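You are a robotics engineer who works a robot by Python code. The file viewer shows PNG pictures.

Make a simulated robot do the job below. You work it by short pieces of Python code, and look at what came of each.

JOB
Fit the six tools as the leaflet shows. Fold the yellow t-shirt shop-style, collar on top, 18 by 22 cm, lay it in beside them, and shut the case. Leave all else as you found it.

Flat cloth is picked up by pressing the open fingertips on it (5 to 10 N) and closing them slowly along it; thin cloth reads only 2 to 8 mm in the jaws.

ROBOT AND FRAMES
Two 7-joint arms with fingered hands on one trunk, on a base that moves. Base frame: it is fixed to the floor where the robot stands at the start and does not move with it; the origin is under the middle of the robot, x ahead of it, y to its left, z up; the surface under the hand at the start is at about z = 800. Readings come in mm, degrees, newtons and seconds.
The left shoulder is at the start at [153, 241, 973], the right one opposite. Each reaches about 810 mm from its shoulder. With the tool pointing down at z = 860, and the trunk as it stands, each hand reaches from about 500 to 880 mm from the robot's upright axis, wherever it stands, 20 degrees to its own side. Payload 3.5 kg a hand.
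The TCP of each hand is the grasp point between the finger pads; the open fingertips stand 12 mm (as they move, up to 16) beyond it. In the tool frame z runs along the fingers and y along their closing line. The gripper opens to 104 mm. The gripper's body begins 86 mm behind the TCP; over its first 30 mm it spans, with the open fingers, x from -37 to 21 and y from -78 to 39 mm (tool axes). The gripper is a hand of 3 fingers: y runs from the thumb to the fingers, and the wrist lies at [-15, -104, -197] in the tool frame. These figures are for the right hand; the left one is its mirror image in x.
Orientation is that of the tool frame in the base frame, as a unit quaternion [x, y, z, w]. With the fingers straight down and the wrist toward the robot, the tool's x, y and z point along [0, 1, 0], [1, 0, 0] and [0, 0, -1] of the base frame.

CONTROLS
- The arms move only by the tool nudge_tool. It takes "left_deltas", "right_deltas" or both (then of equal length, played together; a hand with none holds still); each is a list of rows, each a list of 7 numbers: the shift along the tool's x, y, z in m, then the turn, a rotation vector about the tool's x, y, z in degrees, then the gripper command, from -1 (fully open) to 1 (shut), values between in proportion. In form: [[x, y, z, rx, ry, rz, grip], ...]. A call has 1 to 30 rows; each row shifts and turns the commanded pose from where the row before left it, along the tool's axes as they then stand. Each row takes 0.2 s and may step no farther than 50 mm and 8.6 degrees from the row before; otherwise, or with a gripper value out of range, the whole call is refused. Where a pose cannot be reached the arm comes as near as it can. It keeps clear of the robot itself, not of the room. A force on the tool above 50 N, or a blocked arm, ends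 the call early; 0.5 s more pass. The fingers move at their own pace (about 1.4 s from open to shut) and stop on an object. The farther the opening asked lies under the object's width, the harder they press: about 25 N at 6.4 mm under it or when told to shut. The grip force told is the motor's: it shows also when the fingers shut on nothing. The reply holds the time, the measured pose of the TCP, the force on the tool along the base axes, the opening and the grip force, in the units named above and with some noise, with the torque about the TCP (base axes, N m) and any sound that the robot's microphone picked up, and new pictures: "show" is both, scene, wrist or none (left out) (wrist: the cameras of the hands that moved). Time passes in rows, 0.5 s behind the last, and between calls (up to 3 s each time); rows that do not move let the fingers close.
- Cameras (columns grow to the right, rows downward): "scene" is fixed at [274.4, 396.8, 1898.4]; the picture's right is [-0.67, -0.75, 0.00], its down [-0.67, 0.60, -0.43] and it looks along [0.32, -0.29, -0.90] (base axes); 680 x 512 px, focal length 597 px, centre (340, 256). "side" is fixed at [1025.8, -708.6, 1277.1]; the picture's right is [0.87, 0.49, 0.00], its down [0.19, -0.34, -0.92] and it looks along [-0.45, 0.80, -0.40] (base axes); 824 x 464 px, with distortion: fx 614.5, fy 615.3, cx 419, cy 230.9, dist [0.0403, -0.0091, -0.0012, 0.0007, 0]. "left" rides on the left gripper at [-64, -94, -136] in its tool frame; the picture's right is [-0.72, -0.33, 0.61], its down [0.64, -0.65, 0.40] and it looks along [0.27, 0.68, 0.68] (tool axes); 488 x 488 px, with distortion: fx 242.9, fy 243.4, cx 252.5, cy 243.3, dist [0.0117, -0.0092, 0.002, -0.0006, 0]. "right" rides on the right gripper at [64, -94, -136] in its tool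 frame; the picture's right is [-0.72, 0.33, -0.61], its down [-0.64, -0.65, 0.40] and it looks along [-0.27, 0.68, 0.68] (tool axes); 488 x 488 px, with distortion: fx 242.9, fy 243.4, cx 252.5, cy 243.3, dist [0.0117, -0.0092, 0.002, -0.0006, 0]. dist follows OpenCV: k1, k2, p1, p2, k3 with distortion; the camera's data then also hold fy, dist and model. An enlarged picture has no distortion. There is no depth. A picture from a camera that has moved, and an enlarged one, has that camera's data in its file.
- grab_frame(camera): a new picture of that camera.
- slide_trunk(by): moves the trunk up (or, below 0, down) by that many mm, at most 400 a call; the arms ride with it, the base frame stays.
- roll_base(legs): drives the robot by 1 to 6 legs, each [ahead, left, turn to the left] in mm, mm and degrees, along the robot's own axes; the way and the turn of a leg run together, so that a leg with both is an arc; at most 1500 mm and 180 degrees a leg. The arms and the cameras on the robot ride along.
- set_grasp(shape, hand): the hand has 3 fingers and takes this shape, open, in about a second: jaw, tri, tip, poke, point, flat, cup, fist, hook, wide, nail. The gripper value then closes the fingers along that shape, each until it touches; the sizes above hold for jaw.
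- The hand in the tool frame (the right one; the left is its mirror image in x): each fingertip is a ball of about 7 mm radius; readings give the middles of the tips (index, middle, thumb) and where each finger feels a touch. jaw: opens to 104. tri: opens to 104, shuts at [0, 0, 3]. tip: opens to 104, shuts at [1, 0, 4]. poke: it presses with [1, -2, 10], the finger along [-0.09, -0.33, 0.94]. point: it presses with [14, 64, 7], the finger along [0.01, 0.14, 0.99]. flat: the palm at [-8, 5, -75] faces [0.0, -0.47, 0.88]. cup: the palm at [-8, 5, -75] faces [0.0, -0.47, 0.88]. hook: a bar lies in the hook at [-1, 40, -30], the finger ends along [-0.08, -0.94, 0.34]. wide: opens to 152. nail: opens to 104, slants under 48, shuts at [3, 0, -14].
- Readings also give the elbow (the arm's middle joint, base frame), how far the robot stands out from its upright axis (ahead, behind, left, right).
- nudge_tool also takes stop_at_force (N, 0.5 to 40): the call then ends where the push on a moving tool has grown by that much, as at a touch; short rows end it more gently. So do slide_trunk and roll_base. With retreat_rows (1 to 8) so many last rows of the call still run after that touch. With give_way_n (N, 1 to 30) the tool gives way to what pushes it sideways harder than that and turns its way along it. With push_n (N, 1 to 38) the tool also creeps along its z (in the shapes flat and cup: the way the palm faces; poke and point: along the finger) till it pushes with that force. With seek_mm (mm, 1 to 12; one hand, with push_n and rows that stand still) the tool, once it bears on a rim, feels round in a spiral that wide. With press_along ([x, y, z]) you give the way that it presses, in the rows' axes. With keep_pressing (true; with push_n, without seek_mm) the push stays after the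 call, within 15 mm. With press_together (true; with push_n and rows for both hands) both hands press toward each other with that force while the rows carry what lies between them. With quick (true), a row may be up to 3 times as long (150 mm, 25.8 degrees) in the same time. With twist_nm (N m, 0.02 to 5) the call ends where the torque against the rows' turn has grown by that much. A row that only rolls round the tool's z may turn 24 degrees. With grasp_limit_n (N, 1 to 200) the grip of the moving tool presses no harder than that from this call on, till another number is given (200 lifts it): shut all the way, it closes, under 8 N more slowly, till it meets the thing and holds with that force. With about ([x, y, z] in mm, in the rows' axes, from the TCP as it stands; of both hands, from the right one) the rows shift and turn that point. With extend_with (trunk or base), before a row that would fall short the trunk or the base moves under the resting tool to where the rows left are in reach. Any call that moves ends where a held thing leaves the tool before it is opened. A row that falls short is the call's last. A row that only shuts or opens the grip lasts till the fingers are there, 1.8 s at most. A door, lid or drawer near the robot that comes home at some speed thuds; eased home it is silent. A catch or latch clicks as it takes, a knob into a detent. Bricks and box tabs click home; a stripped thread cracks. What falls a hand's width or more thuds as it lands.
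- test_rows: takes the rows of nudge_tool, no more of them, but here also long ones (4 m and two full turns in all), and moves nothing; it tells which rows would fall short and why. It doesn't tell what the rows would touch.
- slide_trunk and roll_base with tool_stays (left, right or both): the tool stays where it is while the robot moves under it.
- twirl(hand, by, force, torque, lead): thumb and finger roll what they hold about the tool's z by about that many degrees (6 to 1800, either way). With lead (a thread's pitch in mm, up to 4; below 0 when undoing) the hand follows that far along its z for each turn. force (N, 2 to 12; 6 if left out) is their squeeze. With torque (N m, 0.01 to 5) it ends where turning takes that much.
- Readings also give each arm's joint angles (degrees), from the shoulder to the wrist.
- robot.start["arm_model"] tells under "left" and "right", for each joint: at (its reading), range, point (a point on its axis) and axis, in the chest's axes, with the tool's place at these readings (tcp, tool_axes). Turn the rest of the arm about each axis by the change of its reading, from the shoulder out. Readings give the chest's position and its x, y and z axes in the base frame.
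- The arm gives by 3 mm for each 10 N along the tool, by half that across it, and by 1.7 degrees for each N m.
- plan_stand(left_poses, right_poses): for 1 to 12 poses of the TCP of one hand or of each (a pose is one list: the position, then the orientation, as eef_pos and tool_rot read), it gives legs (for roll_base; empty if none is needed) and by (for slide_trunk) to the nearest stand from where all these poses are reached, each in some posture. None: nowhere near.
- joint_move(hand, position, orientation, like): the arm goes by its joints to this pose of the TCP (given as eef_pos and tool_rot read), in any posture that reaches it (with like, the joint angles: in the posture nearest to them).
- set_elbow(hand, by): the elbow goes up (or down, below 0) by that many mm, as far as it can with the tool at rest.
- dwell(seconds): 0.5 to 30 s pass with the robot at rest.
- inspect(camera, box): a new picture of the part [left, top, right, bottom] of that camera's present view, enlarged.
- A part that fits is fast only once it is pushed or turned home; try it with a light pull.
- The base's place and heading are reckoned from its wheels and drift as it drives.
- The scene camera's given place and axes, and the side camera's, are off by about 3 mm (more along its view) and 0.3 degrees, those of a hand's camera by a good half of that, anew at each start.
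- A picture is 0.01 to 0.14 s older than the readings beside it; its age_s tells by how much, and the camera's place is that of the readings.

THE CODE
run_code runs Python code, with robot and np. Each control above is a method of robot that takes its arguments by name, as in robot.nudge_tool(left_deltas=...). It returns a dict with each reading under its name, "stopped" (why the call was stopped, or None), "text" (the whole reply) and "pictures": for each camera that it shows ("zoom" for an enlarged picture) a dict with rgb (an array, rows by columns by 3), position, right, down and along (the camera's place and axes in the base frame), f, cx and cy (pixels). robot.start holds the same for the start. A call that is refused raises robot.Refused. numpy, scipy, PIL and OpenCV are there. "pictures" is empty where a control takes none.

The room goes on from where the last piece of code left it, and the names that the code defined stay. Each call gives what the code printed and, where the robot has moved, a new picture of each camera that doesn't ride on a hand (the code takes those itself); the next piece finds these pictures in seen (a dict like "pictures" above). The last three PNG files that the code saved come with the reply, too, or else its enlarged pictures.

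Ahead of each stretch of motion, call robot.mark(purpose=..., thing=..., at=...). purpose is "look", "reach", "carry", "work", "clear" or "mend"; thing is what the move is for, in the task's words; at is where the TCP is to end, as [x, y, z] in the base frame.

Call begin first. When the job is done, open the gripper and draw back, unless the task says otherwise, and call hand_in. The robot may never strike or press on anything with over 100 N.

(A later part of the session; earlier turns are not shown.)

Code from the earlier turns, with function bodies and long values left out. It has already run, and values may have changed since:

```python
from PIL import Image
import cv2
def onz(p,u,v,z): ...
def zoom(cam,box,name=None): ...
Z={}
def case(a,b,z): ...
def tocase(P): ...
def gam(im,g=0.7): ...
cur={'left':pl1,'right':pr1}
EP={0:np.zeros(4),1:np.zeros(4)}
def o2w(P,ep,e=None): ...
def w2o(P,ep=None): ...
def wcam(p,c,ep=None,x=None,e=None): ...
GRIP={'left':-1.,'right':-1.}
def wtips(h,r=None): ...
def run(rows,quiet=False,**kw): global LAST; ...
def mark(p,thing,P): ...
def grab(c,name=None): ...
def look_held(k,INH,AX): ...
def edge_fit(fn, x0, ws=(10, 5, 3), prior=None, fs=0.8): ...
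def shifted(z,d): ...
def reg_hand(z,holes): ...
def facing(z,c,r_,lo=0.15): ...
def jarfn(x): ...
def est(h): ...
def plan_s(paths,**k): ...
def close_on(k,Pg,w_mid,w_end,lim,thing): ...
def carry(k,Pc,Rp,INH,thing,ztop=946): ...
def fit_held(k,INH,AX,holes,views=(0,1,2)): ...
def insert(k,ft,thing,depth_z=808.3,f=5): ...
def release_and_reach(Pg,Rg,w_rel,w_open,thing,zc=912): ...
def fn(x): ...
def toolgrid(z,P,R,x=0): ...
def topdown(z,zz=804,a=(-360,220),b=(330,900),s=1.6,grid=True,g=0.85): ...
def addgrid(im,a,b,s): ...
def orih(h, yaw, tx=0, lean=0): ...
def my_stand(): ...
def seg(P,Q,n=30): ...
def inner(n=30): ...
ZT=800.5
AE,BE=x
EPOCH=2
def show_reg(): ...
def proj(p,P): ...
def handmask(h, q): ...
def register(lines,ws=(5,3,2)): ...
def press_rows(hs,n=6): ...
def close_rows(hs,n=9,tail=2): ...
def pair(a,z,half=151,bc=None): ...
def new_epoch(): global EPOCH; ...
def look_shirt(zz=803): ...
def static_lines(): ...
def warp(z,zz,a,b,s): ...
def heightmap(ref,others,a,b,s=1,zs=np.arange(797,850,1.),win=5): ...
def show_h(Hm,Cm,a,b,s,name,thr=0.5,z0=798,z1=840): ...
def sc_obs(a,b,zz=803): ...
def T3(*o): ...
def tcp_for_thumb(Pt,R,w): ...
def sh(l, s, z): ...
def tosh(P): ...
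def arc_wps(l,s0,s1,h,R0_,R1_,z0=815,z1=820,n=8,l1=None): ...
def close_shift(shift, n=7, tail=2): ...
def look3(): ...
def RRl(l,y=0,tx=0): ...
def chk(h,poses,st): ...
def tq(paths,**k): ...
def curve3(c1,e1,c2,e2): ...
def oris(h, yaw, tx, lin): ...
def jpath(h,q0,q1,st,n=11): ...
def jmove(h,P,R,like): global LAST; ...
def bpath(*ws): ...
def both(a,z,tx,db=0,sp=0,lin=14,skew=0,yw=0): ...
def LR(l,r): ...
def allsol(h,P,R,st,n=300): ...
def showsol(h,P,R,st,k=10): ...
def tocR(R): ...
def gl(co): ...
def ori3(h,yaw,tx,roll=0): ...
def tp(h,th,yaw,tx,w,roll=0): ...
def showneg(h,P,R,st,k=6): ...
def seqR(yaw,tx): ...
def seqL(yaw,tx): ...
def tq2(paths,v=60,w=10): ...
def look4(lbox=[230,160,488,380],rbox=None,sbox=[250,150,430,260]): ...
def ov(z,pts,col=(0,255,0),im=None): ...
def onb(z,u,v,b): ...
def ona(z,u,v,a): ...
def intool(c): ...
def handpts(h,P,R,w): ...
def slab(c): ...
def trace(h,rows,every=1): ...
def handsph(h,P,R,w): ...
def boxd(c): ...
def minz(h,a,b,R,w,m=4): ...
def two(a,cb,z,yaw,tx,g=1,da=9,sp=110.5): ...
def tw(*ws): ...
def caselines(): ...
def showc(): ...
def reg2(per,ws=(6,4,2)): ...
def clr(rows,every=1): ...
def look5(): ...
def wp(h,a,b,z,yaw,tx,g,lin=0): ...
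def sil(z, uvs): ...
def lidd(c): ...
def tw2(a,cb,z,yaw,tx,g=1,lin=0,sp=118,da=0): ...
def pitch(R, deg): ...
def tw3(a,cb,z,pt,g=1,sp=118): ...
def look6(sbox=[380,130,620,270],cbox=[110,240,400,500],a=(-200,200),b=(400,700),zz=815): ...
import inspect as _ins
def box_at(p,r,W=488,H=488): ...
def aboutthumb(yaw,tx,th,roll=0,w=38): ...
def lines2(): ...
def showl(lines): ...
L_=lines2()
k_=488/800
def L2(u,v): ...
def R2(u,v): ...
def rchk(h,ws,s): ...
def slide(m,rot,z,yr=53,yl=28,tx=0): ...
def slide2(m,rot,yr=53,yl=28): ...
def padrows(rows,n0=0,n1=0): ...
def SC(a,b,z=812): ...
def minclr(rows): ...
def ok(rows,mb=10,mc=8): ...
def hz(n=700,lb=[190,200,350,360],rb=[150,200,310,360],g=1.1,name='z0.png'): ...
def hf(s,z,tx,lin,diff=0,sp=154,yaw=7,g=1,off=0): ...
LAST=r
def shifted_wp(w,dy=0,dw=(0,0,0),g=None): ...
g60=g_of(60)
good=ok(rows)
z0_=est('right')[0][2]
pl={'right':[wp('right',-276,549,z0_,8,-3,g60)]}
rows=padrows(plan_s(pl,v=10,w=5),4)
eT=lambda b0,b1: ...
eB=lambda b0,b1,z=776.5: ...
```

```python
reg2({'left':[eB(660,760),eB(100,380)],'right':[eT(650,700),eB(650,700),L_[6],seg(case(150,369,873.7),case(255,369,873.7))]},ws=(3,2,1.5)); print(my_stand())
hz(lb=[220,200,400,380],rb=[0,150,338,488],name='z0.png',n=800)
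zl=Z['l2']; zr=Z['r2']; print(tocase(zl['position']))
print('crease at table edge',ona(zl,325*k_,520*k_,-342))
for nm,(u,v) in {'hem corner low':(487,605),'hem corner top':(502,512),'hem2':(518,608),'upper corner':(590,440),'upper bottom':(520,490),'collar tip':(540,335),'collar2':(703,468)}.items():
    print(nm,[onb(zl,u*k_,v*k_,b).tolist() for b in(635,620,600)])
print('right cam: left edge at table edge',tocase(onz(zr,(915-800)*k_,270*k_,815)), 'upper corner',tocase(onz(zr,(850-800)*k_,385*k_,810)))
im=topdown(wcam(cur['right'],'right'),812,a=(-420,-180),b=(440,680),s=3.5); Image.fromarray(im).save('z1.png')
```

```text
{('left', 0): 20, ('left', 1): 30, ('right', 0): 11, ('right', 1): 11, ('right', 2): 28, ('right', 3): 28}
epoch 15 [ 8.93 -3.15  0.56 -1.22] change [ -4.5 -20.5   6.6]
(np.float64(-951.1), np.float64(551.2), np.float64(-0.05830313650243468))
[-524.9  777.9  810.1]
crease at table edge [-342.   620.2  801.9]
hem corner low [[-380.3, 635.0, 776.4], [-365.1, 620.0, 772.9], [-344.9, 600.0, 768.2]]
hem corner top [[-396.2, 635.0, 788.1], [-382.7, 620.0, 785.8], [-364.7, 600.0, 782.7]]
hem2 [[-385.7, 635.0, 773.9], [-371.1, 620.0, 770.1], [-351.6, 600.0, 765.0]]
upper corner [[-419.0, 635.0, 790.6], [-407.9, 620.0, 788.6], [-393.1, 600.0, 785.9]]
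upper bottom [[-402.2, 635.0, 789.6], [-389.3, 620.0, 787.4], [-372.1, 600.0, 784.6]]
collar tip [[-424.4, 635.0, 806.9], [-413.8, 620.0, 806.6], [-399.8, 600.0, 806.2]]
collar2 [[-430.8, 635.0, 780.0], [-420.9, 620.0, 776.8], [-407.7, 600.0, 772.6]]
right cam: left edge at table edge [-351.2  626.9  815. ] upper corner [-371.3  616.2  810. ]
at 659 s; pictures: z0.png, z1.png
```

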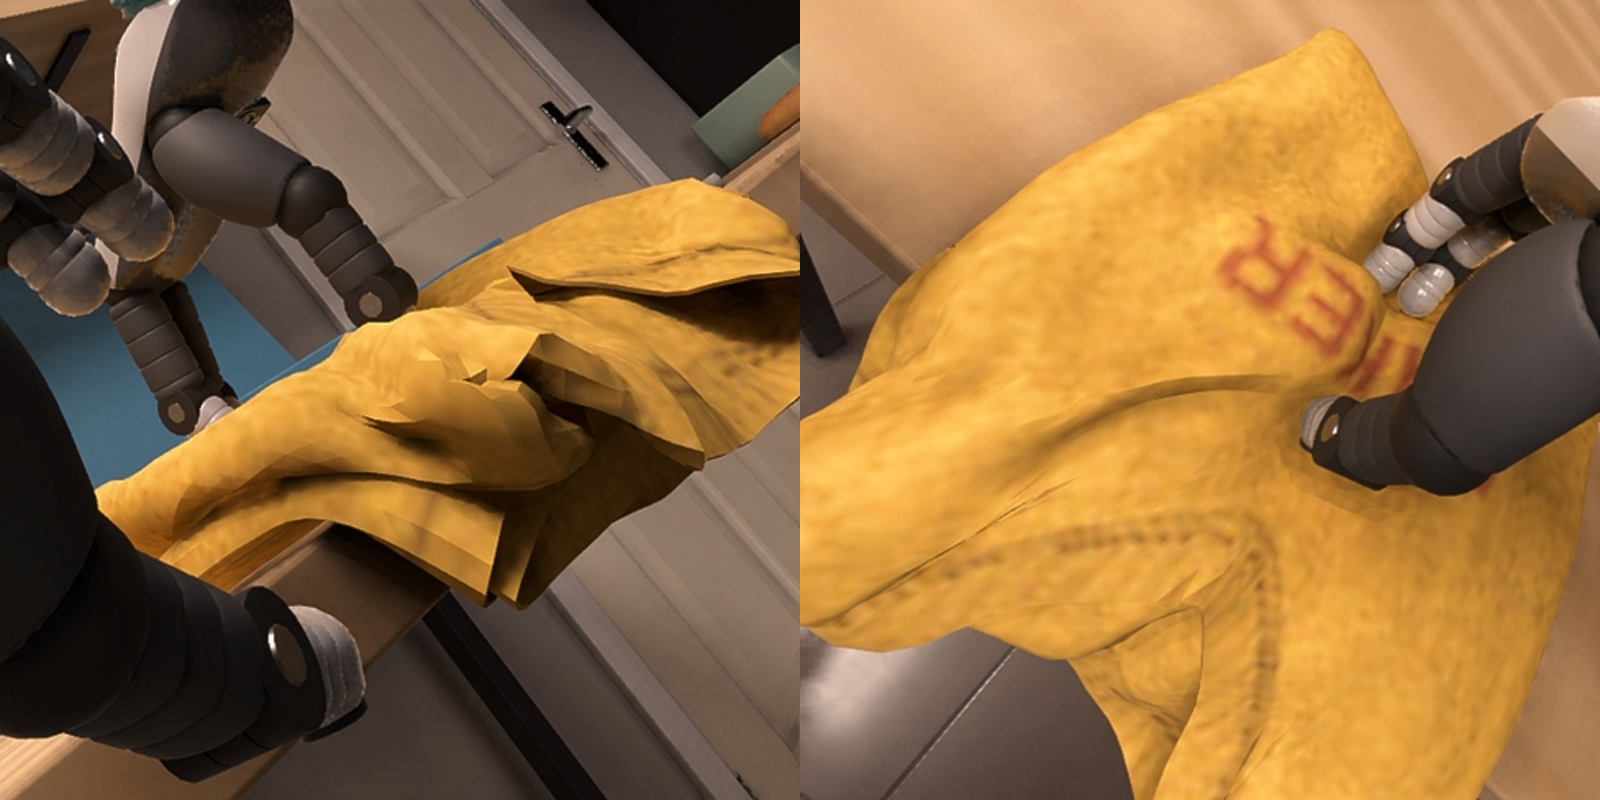

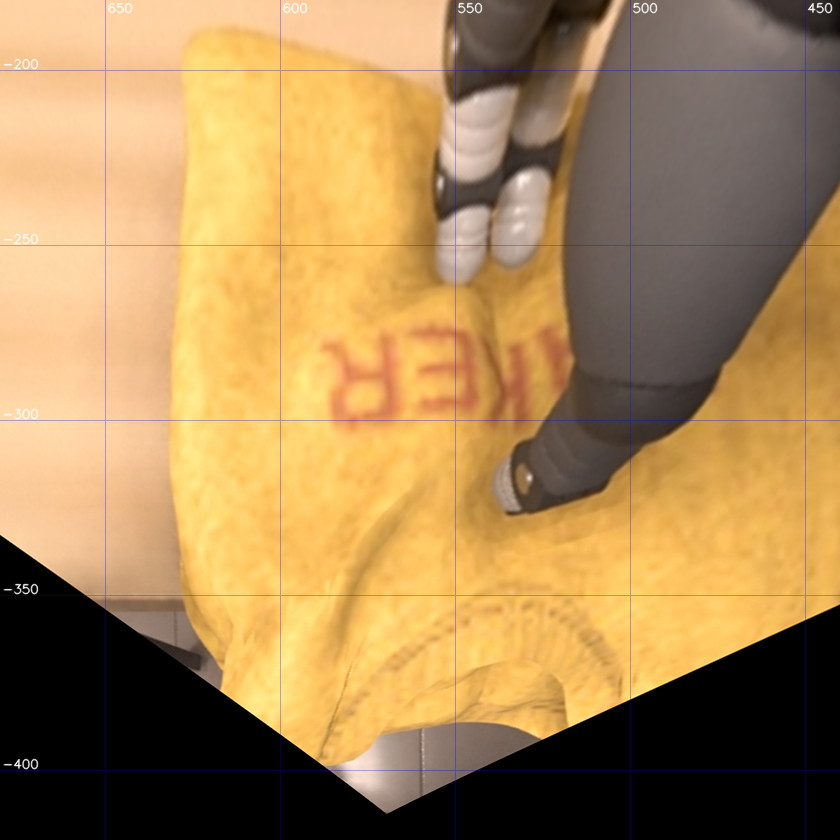

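```python
EP[EPOCH]=EP[EPOCH]-np.array([-4.5,-20.5,0,0.66]); print(EP[EPOCH],my_stand())
grab('right'); grab('left')
zc=wcam(zoom('scene',[310,420,420,503]),'scene')
def match(camA,camB,a,b,zz):
    A=topdown(camA,zz,a=a,b=b,s=4,grid=False).astype(np.float32); B=topdown(camB,zz,a=(a[0]-15,a[1]+15),b=(b[0]-15,b[1]+15),s=4,grid=False).astype(np.float32)
    f=lambda x:(x[...,1]/(x[...,0]+1)).astype(np.float32)
    m=cv2.matchTemplate(f(B),f(A),cv2.TM_CCOEFF_NORMED); _,mx,_,(x,y)=cv2.minMaxLoc(m); return round(mx,2),-(y/4-15),-(x/4-15)
q=wcam(cur['right'],'right')
for zz in (818,822,826,830,834): print(zz,match(zc,q,(-310,-274),(562,602),zz))
print(tocase(q['position']))
Image.fromarray(np.hstack([topdown(c_,826,a=(-340,-250),b=(530,650),s=4) for c_ in (zc,q)])).save('z1.png')
# near edge as each hand camera sees it
for h,rng_ in (('right',(645,690)),):
    q=wcam(cur[h],h); Image.fromarray(topdown(q,800.5,a=(-370,-310),b=(620,720),s=6)).save('z0.png')
```

```text
[13.42845673 17.35280523  0.55810727 -1.88339752] (np.float64(-943.4), np.float64(570.8), np.float64(-0.7183031365024348))
818 (0.37, 8.25, 2.5)
822 (0.42, 6.0, 2.5)
826 (0.46, 3.5, 2.75)
830 (0.51, 1.25, 2.75)
834 (0.54, -1.25, 3.0)
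[-371.2  601.5  960.8]
at 659 s; pictures: z1.png, z0.png
```

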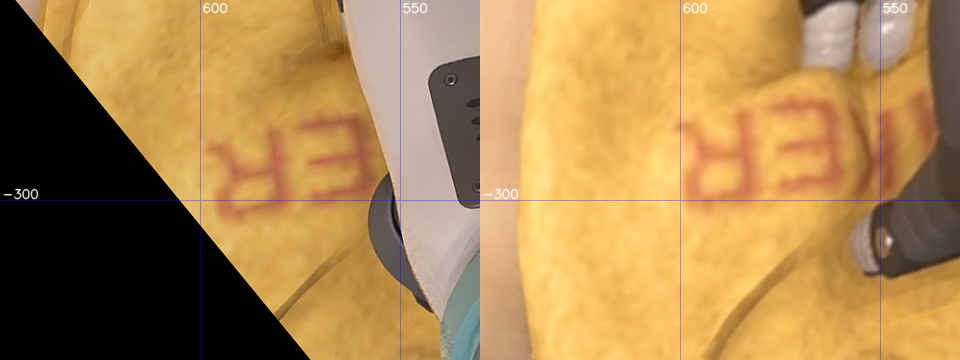

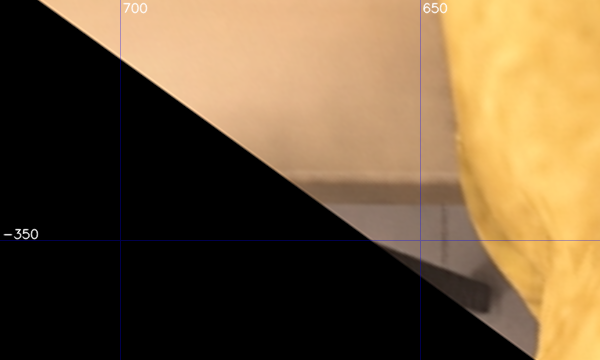

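```python
def adjust(da,db,dth=0,about=(-330,590)):
    Pw=case(*about,800); Po=w2o(Pw); e=EP[EPOCH].copy(); e[3]+=dth; e[:3]+=case(about[0]+da,about[1]+db,800)-o2w(Po,EPOCH,e); EP[EPOCH]=e; print(EP[EPOCH].round(2),np.round(my_stand(),1))
adjust(-2.5,-2.75,0.6)
showl([eT(100,850),eB(100,850),L_[3],L_[4],L_[5],L_[6],L_[2]])
hz(lb=[220,200,400,380],rb=[0,150,338,488],name='z0.png',n=800)
zl=Z['l2']; zr=Z['r2']; print(tocase(zl['position']))
print('crease at table edge',ona(zl,325*k_,520*k_,-342))
for nm,(u,v) in {'hem corner low':(487,605),'hem corner top':(502,512),'hem2':(518,608),'upper corner':(590,440),'upper bottom':(520,490),'collar tip':(540,335),'collar2':(703,468)}.items():
    print(nm,[onb(zl,u*k_,v*k_,b).tolist() for b in(635,620,600)])
for h in('right','left'):
    P,R=est(h); print(h,tocase(P),[tocase(P+R@np.array(t_)).tolist() for t_ in LAST[h+'_fingertips']])
```

```text
[12.63  7.97  0.56 -1.28] [-9.457e+02  5.616e+02 -1.000e-01]
[-519.3  787.9  810.1]
crease at table edge [-342.   634.7  802.1]
hem corner low [[-364.9, 635.0, 774.1], [-349.7, 620.0, 770.6], [-329.5, 600.0, 765.9]]
hem corner top [[-381.9, 635.0, 786.6], [-368.4, 620.0, 784.3], [-350.4, 600.0, 781.2]]
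hem2 [[-370.7, 635.0, 771.4], [-356.1, 620.0, 767.6], [-336.6, 600.0, 762.6]]
upper corner [[-406.3, 635.0, 789.3], [-395.2, 620.0, 787.2], [-380.4, 600.0, 784.5]]
upper bottom [[-388.3, 635.0, 788.2], [-375.4, 620.0, 786.0], [-358.3, 600.0, 783.1]]
collar tip [[-412.0, 635.0, 806.7], [-401.5, 620.0, 806.4], [-387.4, 600.0, 806.0]]
collar2 [[-418.8, 635.0, 777.9], [-409.0, 620.0, 774.7], [-395.8, 600.0, 770.5]]
right [-277.6  547.   819. ] [[-242.5, 558.0, 812.5], [-239.1, 541.5, 812.4], [-315.9, 540.9, 817.4]]
left [-381.7  678.9  830.6] [[-374.4, 656.2, 865.9], [-360.7, 664.8, 866.7], [-390.2, 693.6, 791.2]]
at 659 s; pictures: c_left.png, c_right.png, z0.png
```

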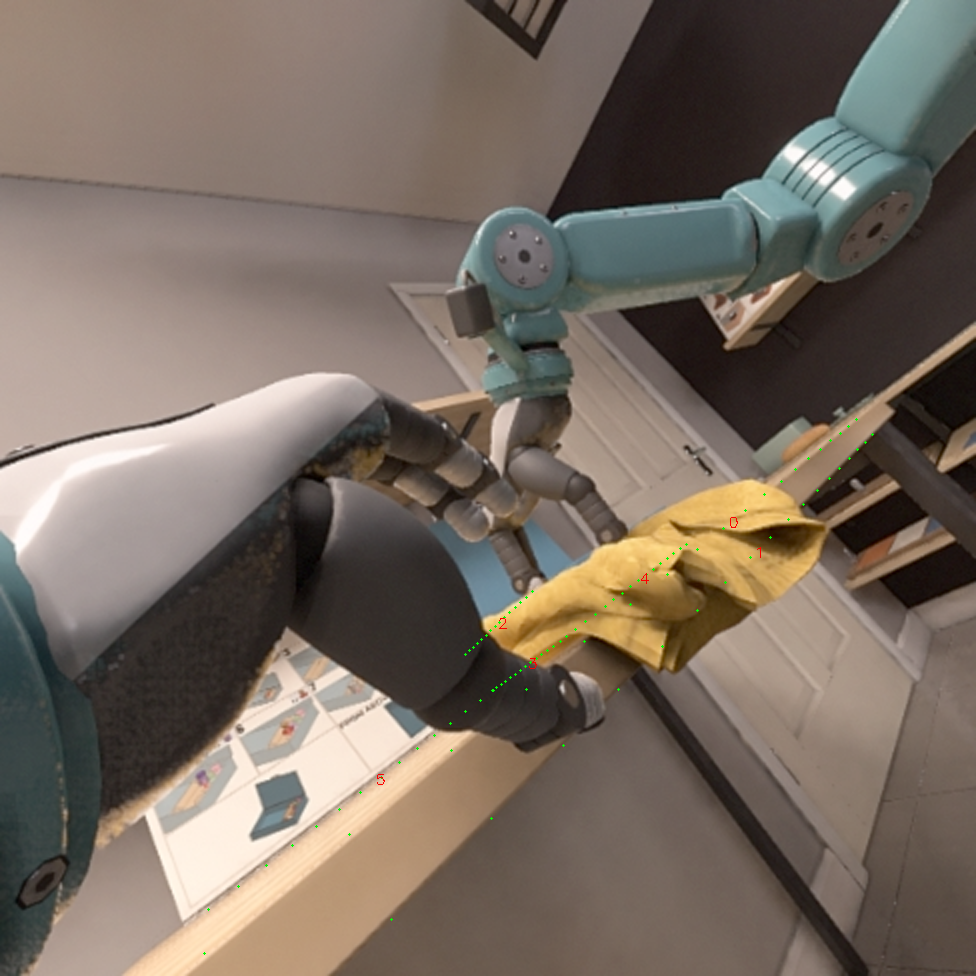

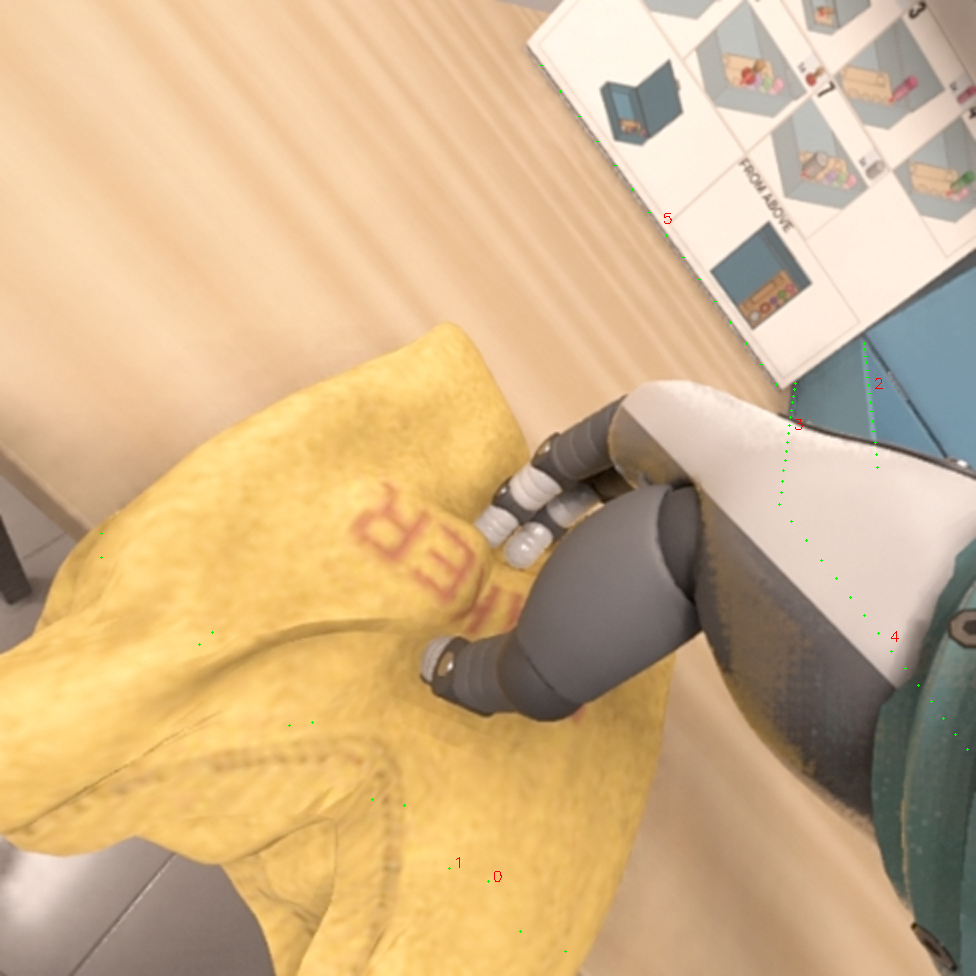

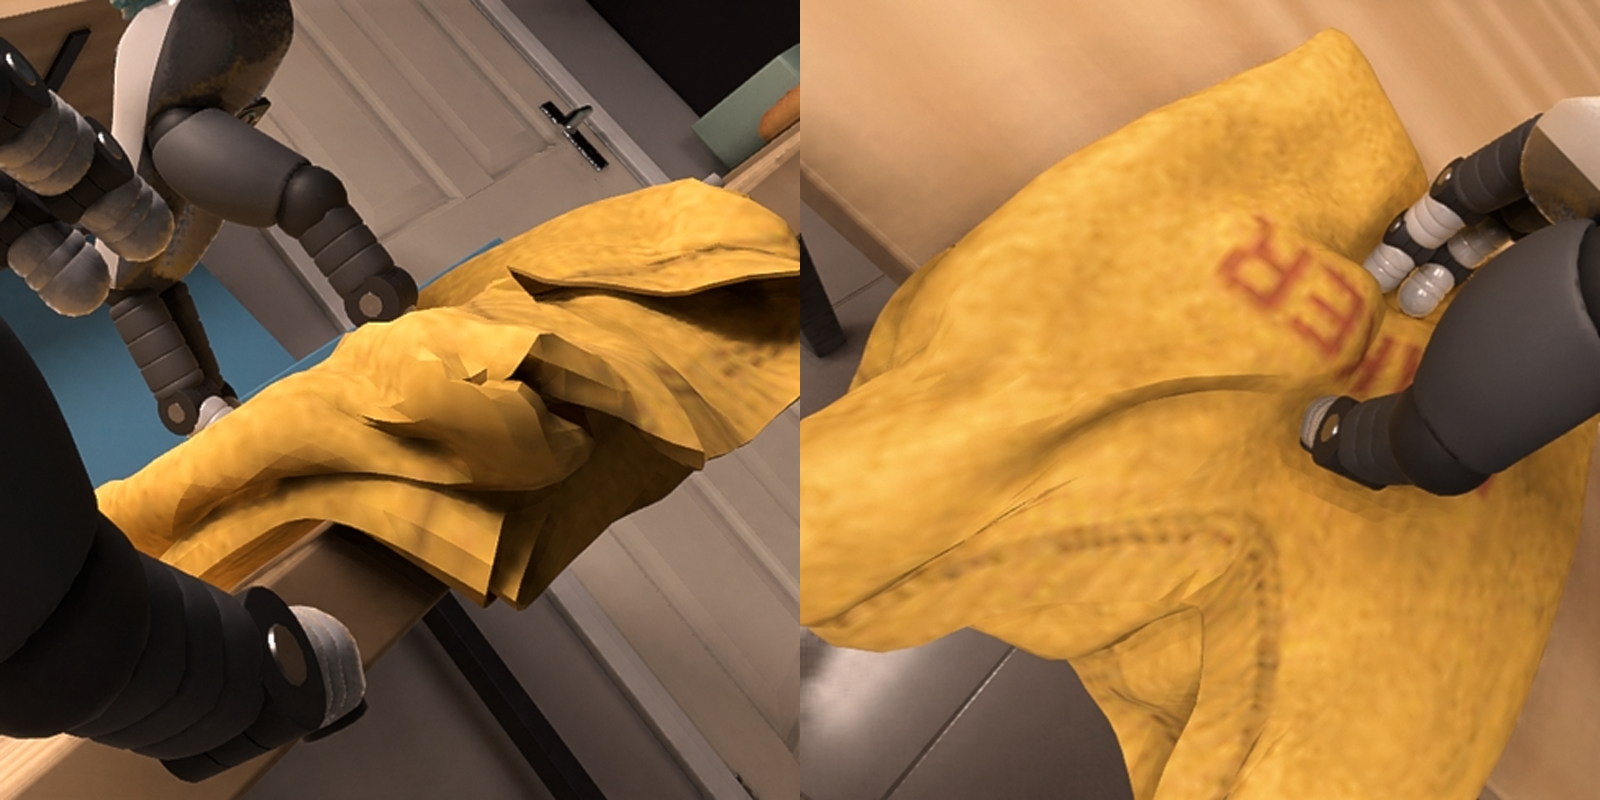

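```python
pl={'left':[tp('left',(-364,682,768),60,72,80),tp('left',(-343,655,759.5),58,78,86),tp('left',(-339,619,759.5),57,79,86)]}
rows=plan_s(pl,v=16,w=6,fillet=12)
trace('left',rows)
if ok(rows):
    mark('reach','all layers of the folded yellow t-shirt',pl['left'][-1][0]); r=run(rows)
    grab('left'); Image.fromarray(cv2.resize(gam(cur['left']['rgb'],0.7),None,fx=2,fy=2,interpolation=cv2.INTER_CUBIC)).save('z1.png')
    hz(lb=[200,220,400,420],rb=[0,150,338,488],name='z0.png',n=800,g=0.8)
```

```text
0 th [-383.  690.  785.] idx [-370.  655.  864.] w 73 clear thumb 34.5 body 54.3
1 th [-371.  685.  774.] idx [-360.  654.  860.] w 77 clear thumb 22.0 body 39.1
2 th [-359.  675.  766.] idx [-350.  648.  858.] w 81 clear thumb 12.3 body 27.7
3 th [-349.  663.  762.] idx [-342.  640.  858.] w 84 clear thumb 7.8 body 19.0
4 th [-343.  649.  760.] idx [-337.  628.  858.] w 86 clear thumb 8.1 body 14.1
5 th [-341.  635.  760.] idx [-335.  615.  858.] w 86 clear thumb 7.2 body 12.8
6 th [-340.  624.  760.] idx [-334.  604.  859.] w 86 clear thumb 6.7 body 12.2
7 th [-339.  619.  760.] idx [-334.  600.  859.] w 86 clear thumb 6.5 body 11.9
rows 8 every row is in reach between 42.6 case 271.2 OK
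rows 8
left W [242.  328.3 809.5] case [-335.6  613.7  809.5] yaw -57.7 z [ 0.532 -0.825 -0.193] F [-0.5, 0.3, -0.2] T [0.0, 0.01, 0.01] w 85.4 gf 0.1 
   tips [[-5.7, 50.2, 2.9], [10.6, 50.0, 3.6], [0.5, -51.5, 3.0]] q [34.7, 17.9, -17.1, 99.1, -46.1, 36.4, 81.1] elb [-702.5  883.3  695.6]
  t 661.2 stopped: None ["left joints allow a turn about the tool's z of: [230.0, -200.0]"]
at 661 s; pictures: scene, side, z1.png, z0.png
```

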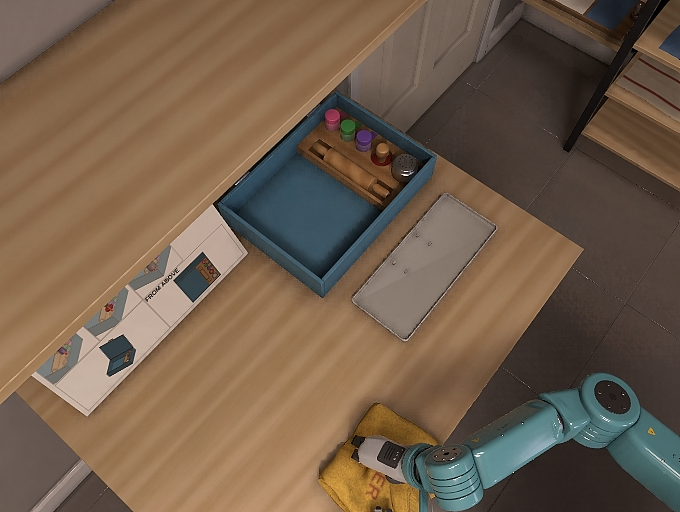

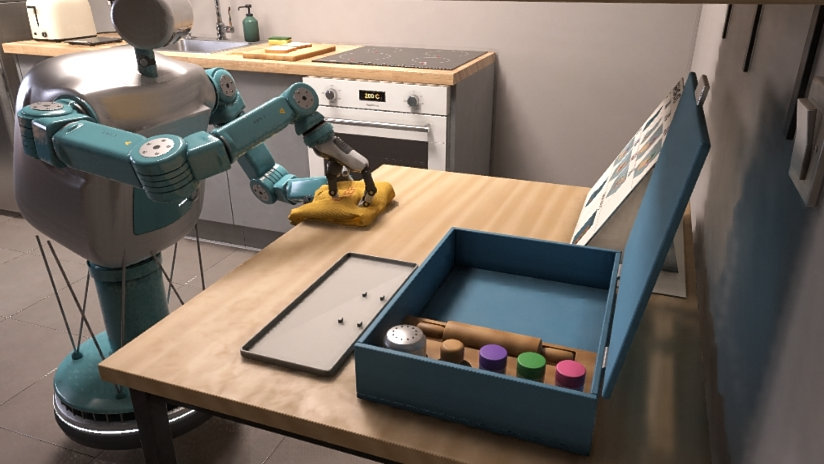

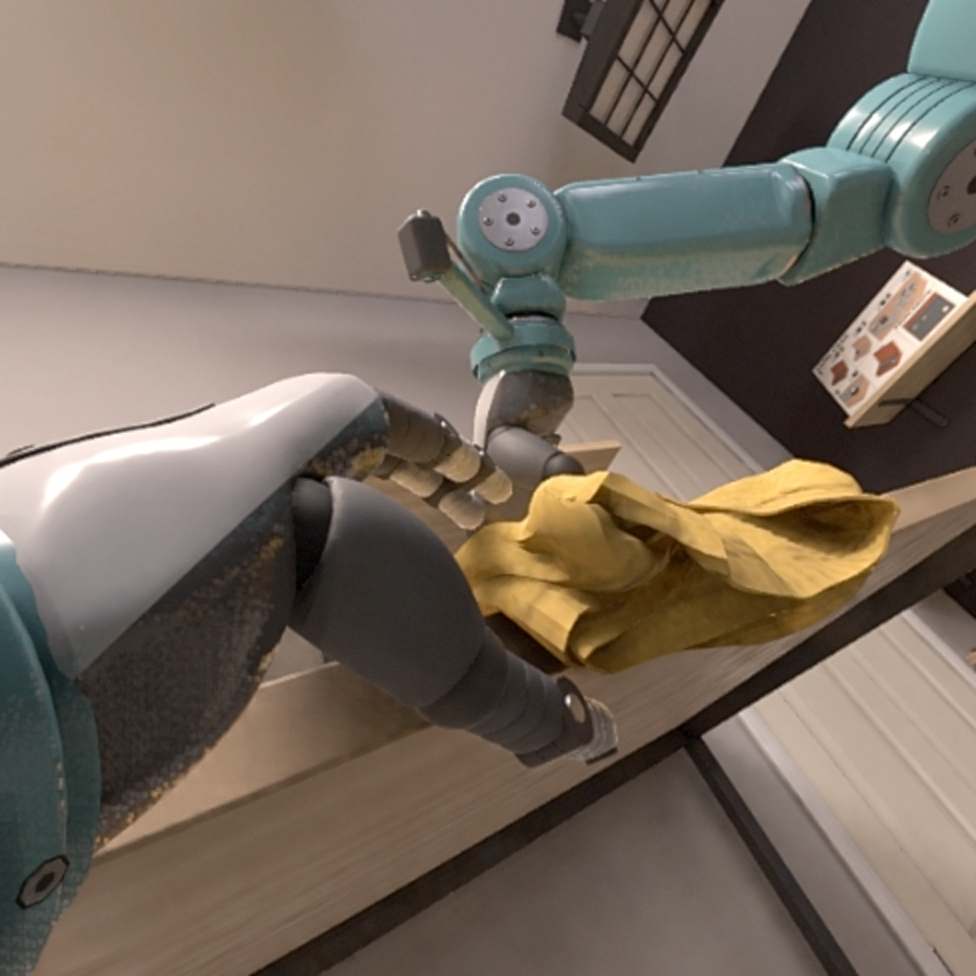

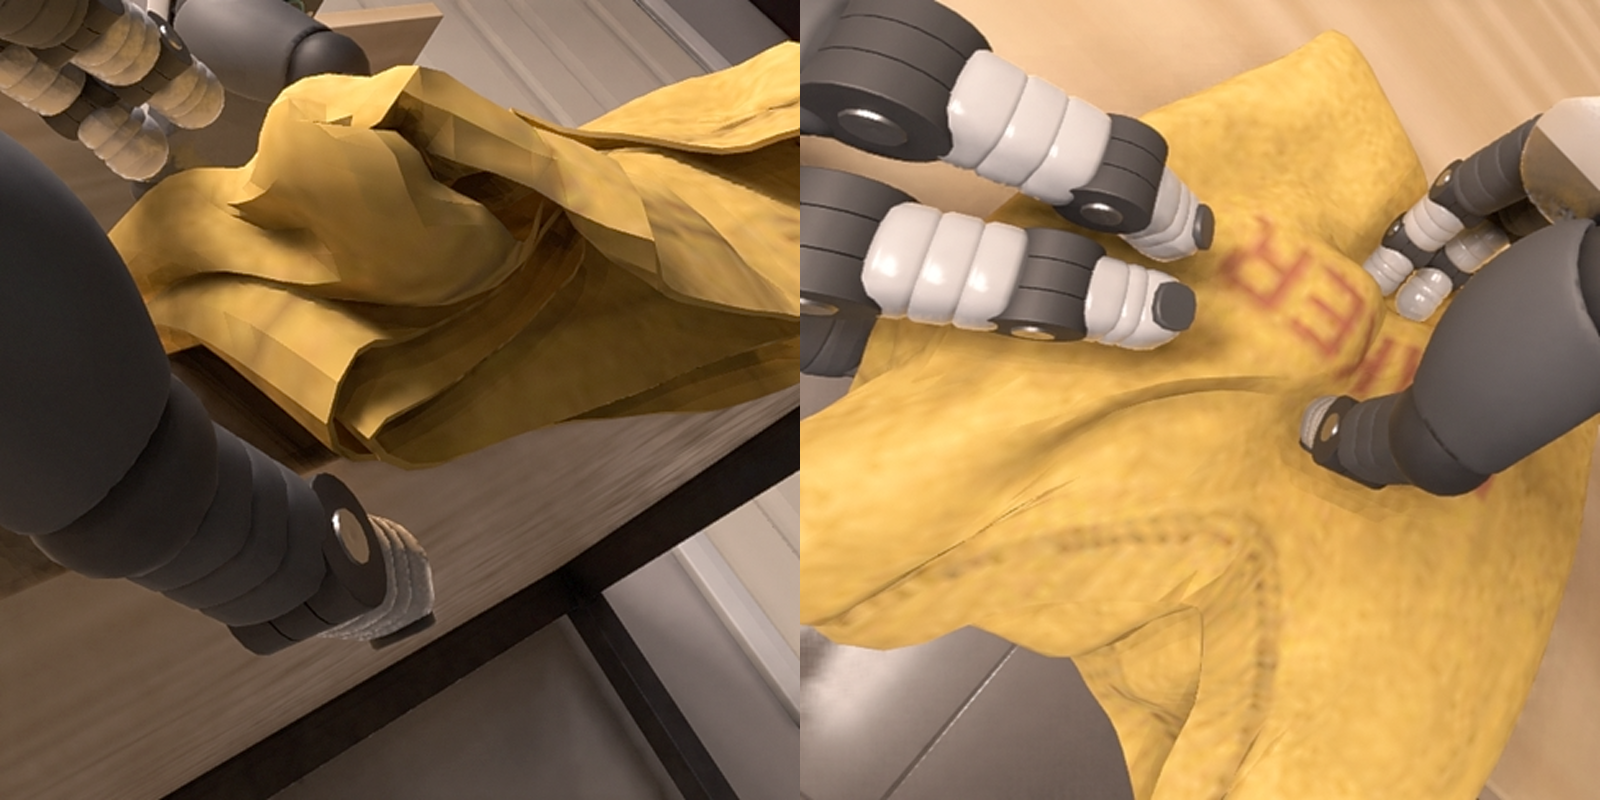

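```python
zn=Z['l2']
for nm,p0,p1 in [('hem low',(487,605),(331,447)),('hem top',(502,512),(358,350)),('hem2',(518,608),(385,462)),('collar tip',(540,335),(418,66)),('collar2',(703,468),(652,268)),('upper corner',(590,440),(515,250))]:
    print(nm,T3((zl,p0[0]*k_,p0[1]*k_),(zn,p1[0]*k_,p1[1]*k_)))
print(tocase(zn['position']),[tocase(x).tolist() for x in wtips('left')])
for (u,v) in [(430,467),(520,435),(650,412),(790,402)]:
    print([ona(zn,u*k_,v*k_,a_).tolist() for a_ in (-350,-360,-370)])
```

```text
hem low (array([-359.2,  629.1,  772.9]), [0.2, 0.2])
hem top (array([-365.3,  619.1,  783.2]), [1.8, 1.8])
hem2 (array([-358.9,  622.5,  768.4]), [0.3, 0.3])
collar tip (array([-395.2,  610.3,  806.3]), [0.5, 0.5])
collar2 (array([-393.4,  595.9,  769.7]), [0.1, 0.1])
upper corner (array([-377.9,  596.7,  784.1]), [0.1, 0.1])
[-472.2  705.6  743.5] [[-333.7, 600.1, 858.1], [-319.7, 608.4, 857.8], [-338.9, 619.9, 758.3]]
[[-350.0, 609.0, 767.4], [-360.0, 617.0, 765.5], [-370.0, 624.9, 763.5]]
[[-350.0, 590.3, 766.3], [-360.0, 599.7, 764.5], [-370.0, 609.1, 762.6]]
[[-350.0, 562.2, 761.2], [-360.0, 573.9, 759.7], [-370.0, 585.6, 758.3]]
[[-350.0, 529.6, 752.5], [-360.0, 544.0, 751.8], [-370.0, 558.4, 751.0]]
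at 661 s; pictures: none, as the robot has not moved
```

```python
P,R=est('right'); pl={'right':[(P+case(-14,0,0)-case(0,0,0),R,GRIP['right'])]}
rows=plan_s(pl,v=5,w=5)
pl2={'left':[tp('left',(-352,616,762),57,78,86),tp('left',(-360,614,776),56,75,80),tp('left',(-360,613,794),55,70,62)]}
if ok(rows):
    mark('work','folded yellow t-shirt',pl['right'][-1][0]); r=run(rows,push_n=3.5)
    hz(lb=[200,220,400,420],rb=[0,150,338,488],name='z1.png',n=700,g=0.8)
    rows=plan_s(pl2,v=8,w=5,fillet=6); trace('left',rows)
    if ok(rows):
        mark('reach','all layers of the folded yellow t-shirt',pl2['left'][-1][0]); r=run(rows)
        hz(lb=[200,200,400,400],rb=[0,150,338,488],name='z0.png',n=800,g=0.8)
```

```text
rows 5 every row is in reach between 39.8 case 273.0 OK
rows 5
right W [296.3 268.6 819. ] case [-291.2  546.4  819. ] yaw 8.5 z [-0.05  -0.006 -0.999] F [0.9, 0.2, 3.0] T [-0.03, -0.06, 0.0] w 39.7 gf 0.6 
   tips [[6.5, 24.4, 4.0], [-11.3, 25.6, 4.8], [0.9, -28.0, 2.7]] q [104.4, 13.8, -70.8, 87.8, 51.8, -89.8, 58.6] elb [-493.9  271.9  943.8]
  t 662.6 stopped: None ["right joints allow a turn about the tool's z of: [80.0, -100.0]"]
0 th [-343.  618.  760.] idx [-337.  598.  859.] w 86 clear thumb 7.8 body 15.8
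1 th [-350.  616.  762.] idx [-344.  596.  861.] w 86 clear thumb 8.2 body 22.8
2 th [-356.  615.  769.] idx [-348.  593.  864.] w 83 clear thumb 8.4 body 29.9
3 th [-360.  614.  778.] idx [-351.  590.  868.] w 79 clear thumb 10.9 body 35.3
4 th [-360.  613.  789.] idx [-350.  588.  867.] w 67 clear thumb 11.4 body 39.4
5 th [-360.  613.  794.] idx [-350.  588.  866.] w 62 clear thumb 11.3 body 40.6
rows 6 every row is in reach between 31.9 case 282.1 OK
rows 6
left W [224.3 317.  832.4] case [-354.8  605.3  832.4] yaw -54.2 z [ 0.54  -0.767 -0.346] F [-0.4, -0.3, -0.3] T [0.02, 0.02, -0.01] w 65.0 gf 7.8 
   tips [[-5.6, 39.4, 4.0], [10.8, 39.5, 3.1], [0.4, -39.3, 3.6]] q [39.2, 32.8, -29.7, 113.6, -56.4, 14.9, 100.6] elb [-690.3  954.5  731.7]
  t 664.6 stopped: None ["left joints allow a turn about the tool's z of: [250.0, -170.0]"]
at 665 s; pictures: scene, side, z1.png, z0.png
```

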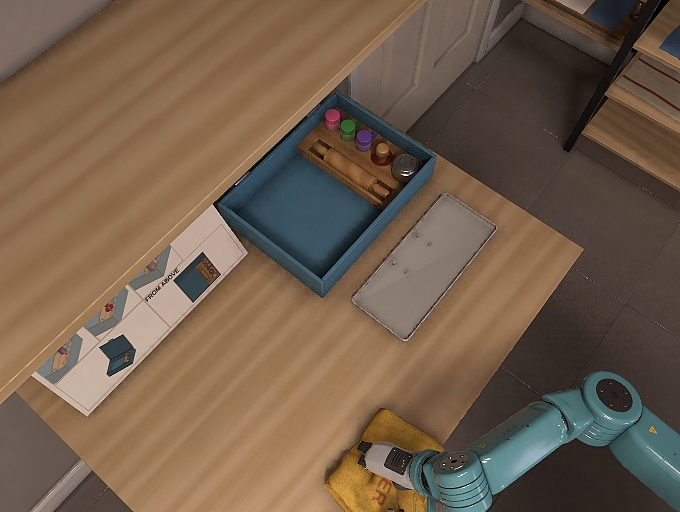

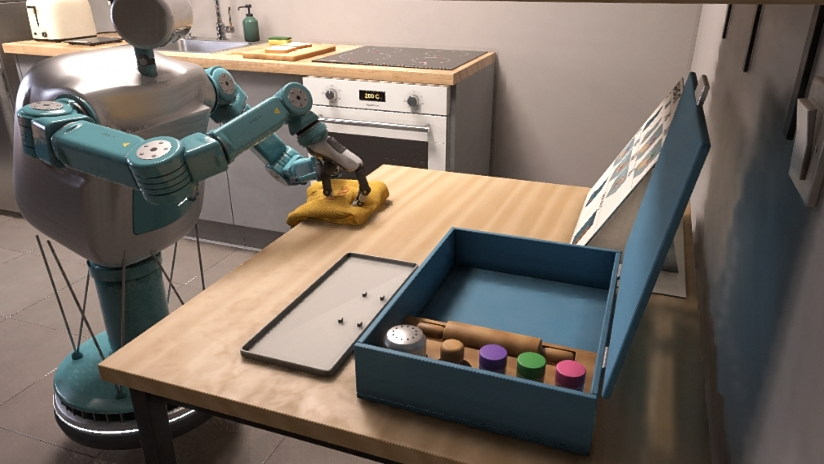

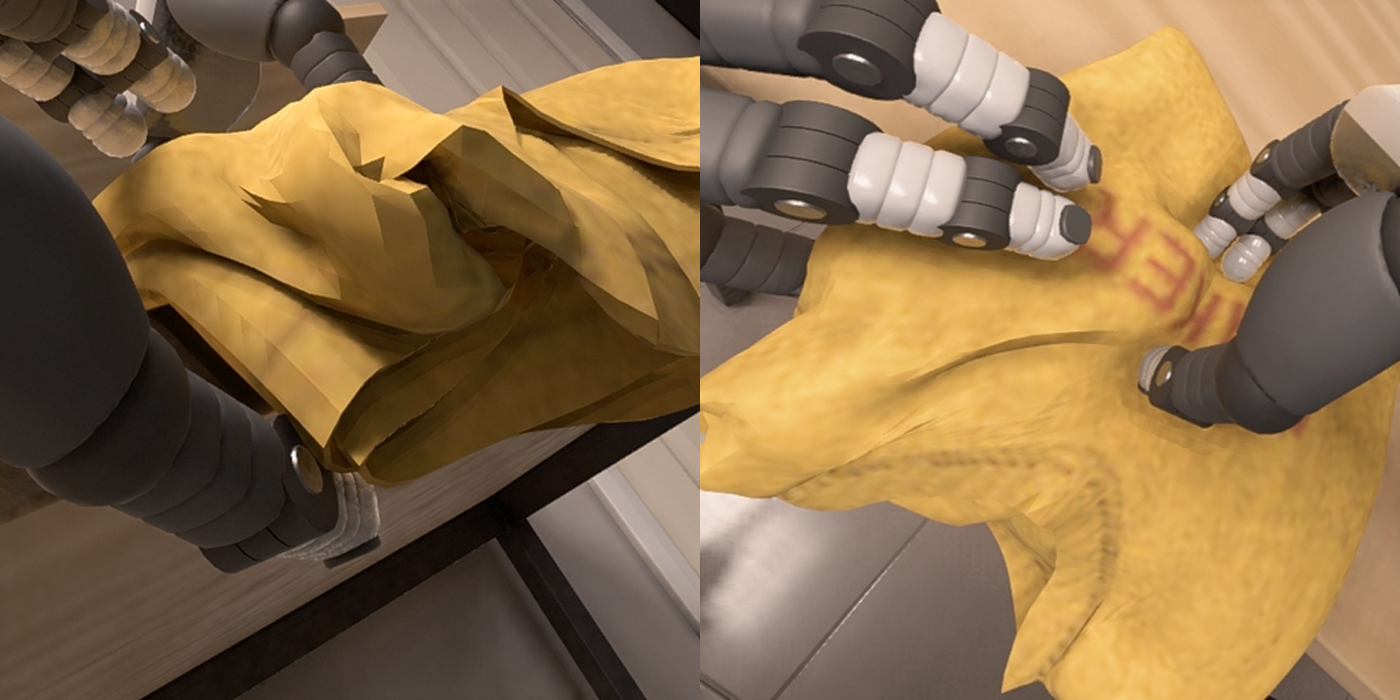

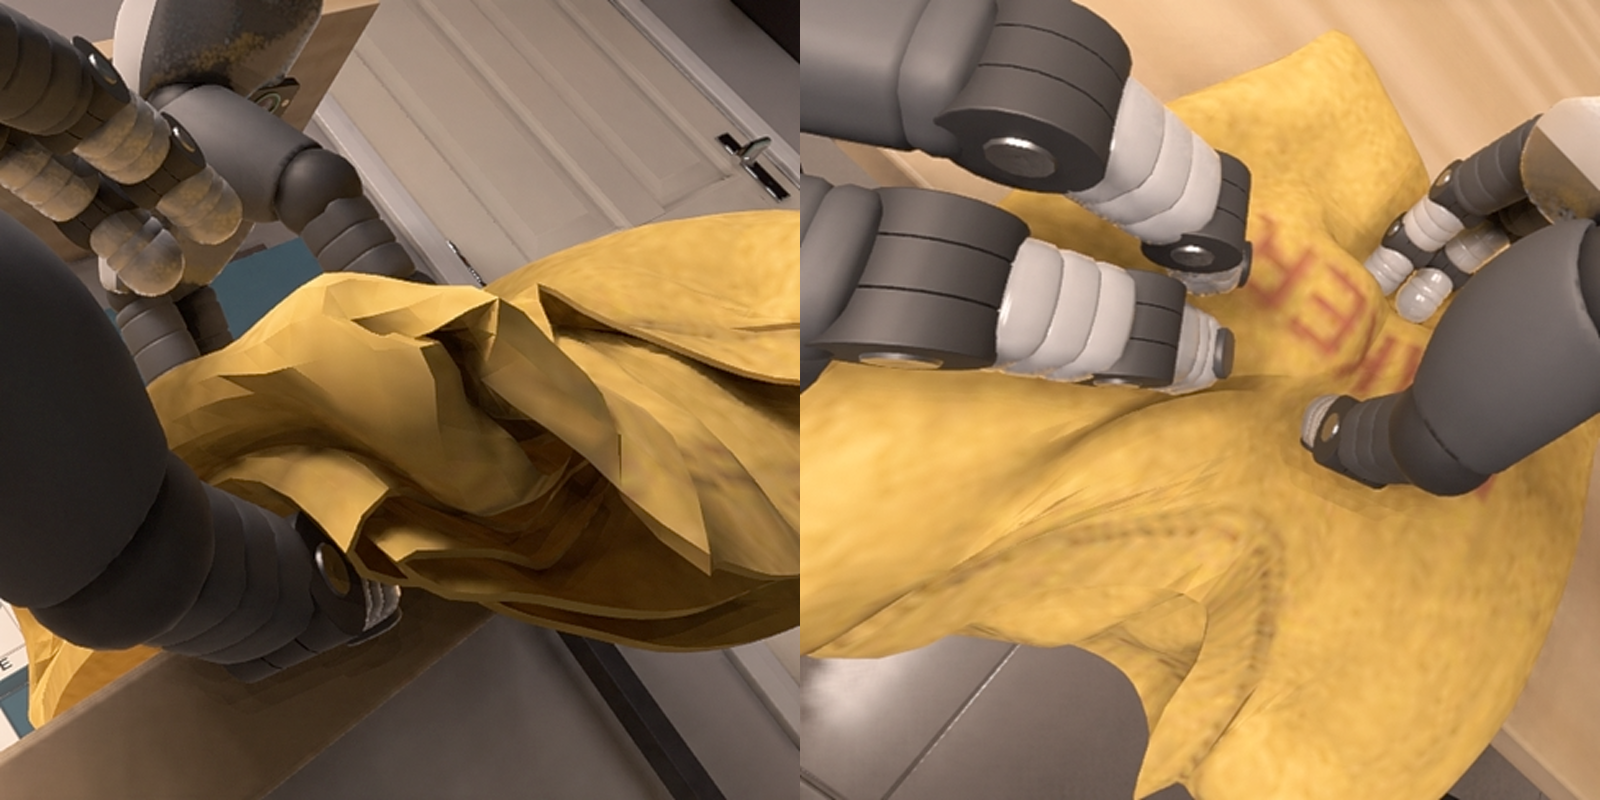

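```python
zn=Z['l2']; print(tocase(zn['position']),[tocase(x).tolist() for x in wtips('left')])
for nm,(u,v) in {'corner low':(348,553),'front hem':(408,586),'front hem 2':(495,603),'flap hem':(390,490),'flap2':(400,558),'shoulder':(500,510)}.items():
    print(nm,[onb(zn,u*k_,v*k_,b_).tolist() for b_ in (630,620,610,600)])
zz_=zoom('left',[265,305,345,385]); Image.fromarray(cv2.resize(gam(zz_['rgb'],0.6),(800,800),interpolation=cv2.INTER_CUBIC)).save('z0.png')
z_=wcam(zz_,'left'); print(proj(z_,wtips('left')[2])/k_)
zoom('side',[255,165,375,233],'zs.png')
```

```text
[-498.6  699.1  789.9] [[-349.3, 587.9, 868.0], [-336.3, 598.0, 868.3], [-360.5, 613.8, 794.2]]
corner low [[-389.1, 630.0, 794.9], [-373.2, 620.0, 795.6], [-357.3, 610.0, 796.4], [-341.5, 600.0, 797.1]]
front hem [[-396.2, 630.0, 788.2], [-381.3, 620.0, 787.9], [-366.5, 610.0, 787.7], [-351.7, 600.0, 787.4]]
front hem 2 [[-408.0, 630.0, 782.3], [-394.9, 620.0, 781.2], [-381.7, 610.0, 780.1], [-368.6, 600.0, 779.0]]
flap hem [[-403.7, 630.0, 797.4], [-390.0, 620.0, 798.5], [-376.2, 610.0, 799.6], [-362.5, 600.0, 800.7]]
flap2 [[-397.9, 630.0, 791.1], [-383.3, 620.0, 791.2], [-368.8, 610.0, 791.4], [-354.2, 600.0, 791.6]]
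shoulder [[-417.3, 630.0, 789.3], [-405.5, 620.0, 789.3], [-393.8, 610.0, 789.2], [-382.0, 600.0, 789.1]]
[[219.89724245 376.83992258]]
at 666 s; pictures: z0.png, zs.png
```

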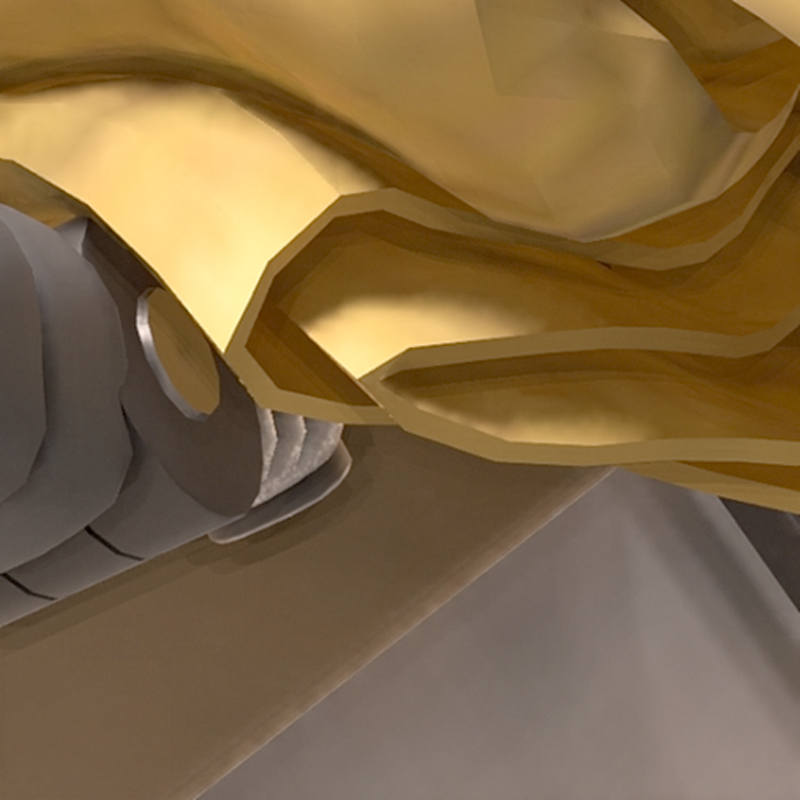

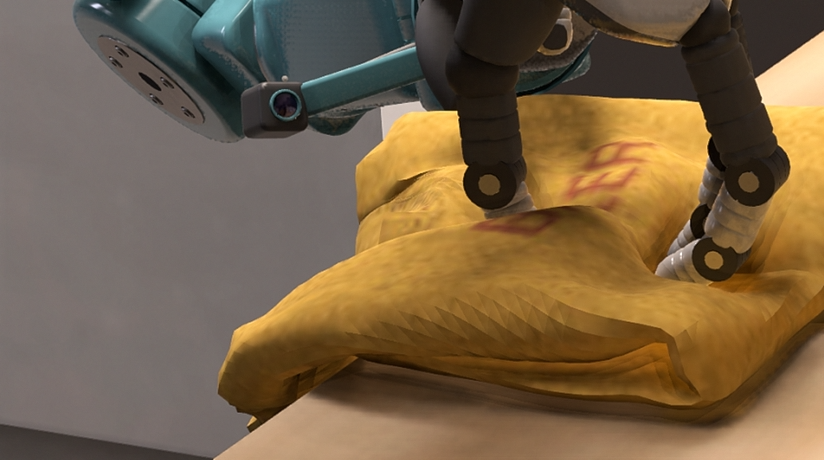

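```python
w_=tp('left',(-358,610,801),54,66,10)
pl={'left':[tp('left',(-358,611,798),54,67,34),w_,(w_[0],w_[1],1)]}
rows=padrows(plan_s(pl,v=6,w=4,fillet=2,ease=False),0,3); trace('left',rows,every=2)
if ok(rows):
    mark('work','all layers of the folded yellow t-shirt',w_[0]); r=run(rows,grasp_limit_n=22)
    hz(lb=[200,200,400,400],rb=[0,150,338,488],name='z0.png',n=800,g=0.8)
```

```text
0 th [-359.  612.  796.] idx [-350.  590.  854.] w 46 clear thumb 10.3 body 41.9
2 th [-358.  610.  800.] idx [-356.  597.  828.] w 15 clear thumb 9.4 body 42.4
4 th [-357.  608.  806.] idx [-358.  600.  819.] w 0 clear thumb 9.1 body 42.7
6 th [-357.  608.  806.] idx [-358.  600.  819.] w 0 clear thumb 9.1 body 42.7
rows 7 every row is in reach between 36.0 case 282.2 OK
rows 7
left W [222.4 321.  815.7] case [-356.1  609.5  815.7] yaw -54.1 z [ 0.541 -0.74  -0.398] F [0.6, -0.6, 0.5] T [0.0, 0.01, -0.01] w 0.1 gf 0.1 
   tips [[-6.4, 8.3, 4.6], [12.7, 6.1, 6.2], [-0.1, -12.6, 4.8]] q [40.0, 36.4, -33.1, 114.3, -57.6, 11.6, 102.5] elb [-690.4  967.6  744.1]
  t 667.9 stopped: None ['left_mean force: [-0.01, 0.17, -0.09]', 'right_mean force: [1.3, 0.04, 3.43]', "left joints allow a turn about the tool's z of: [250.0, -170.0]"]
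at 669 s; pictures: scene, side, z0.png
```

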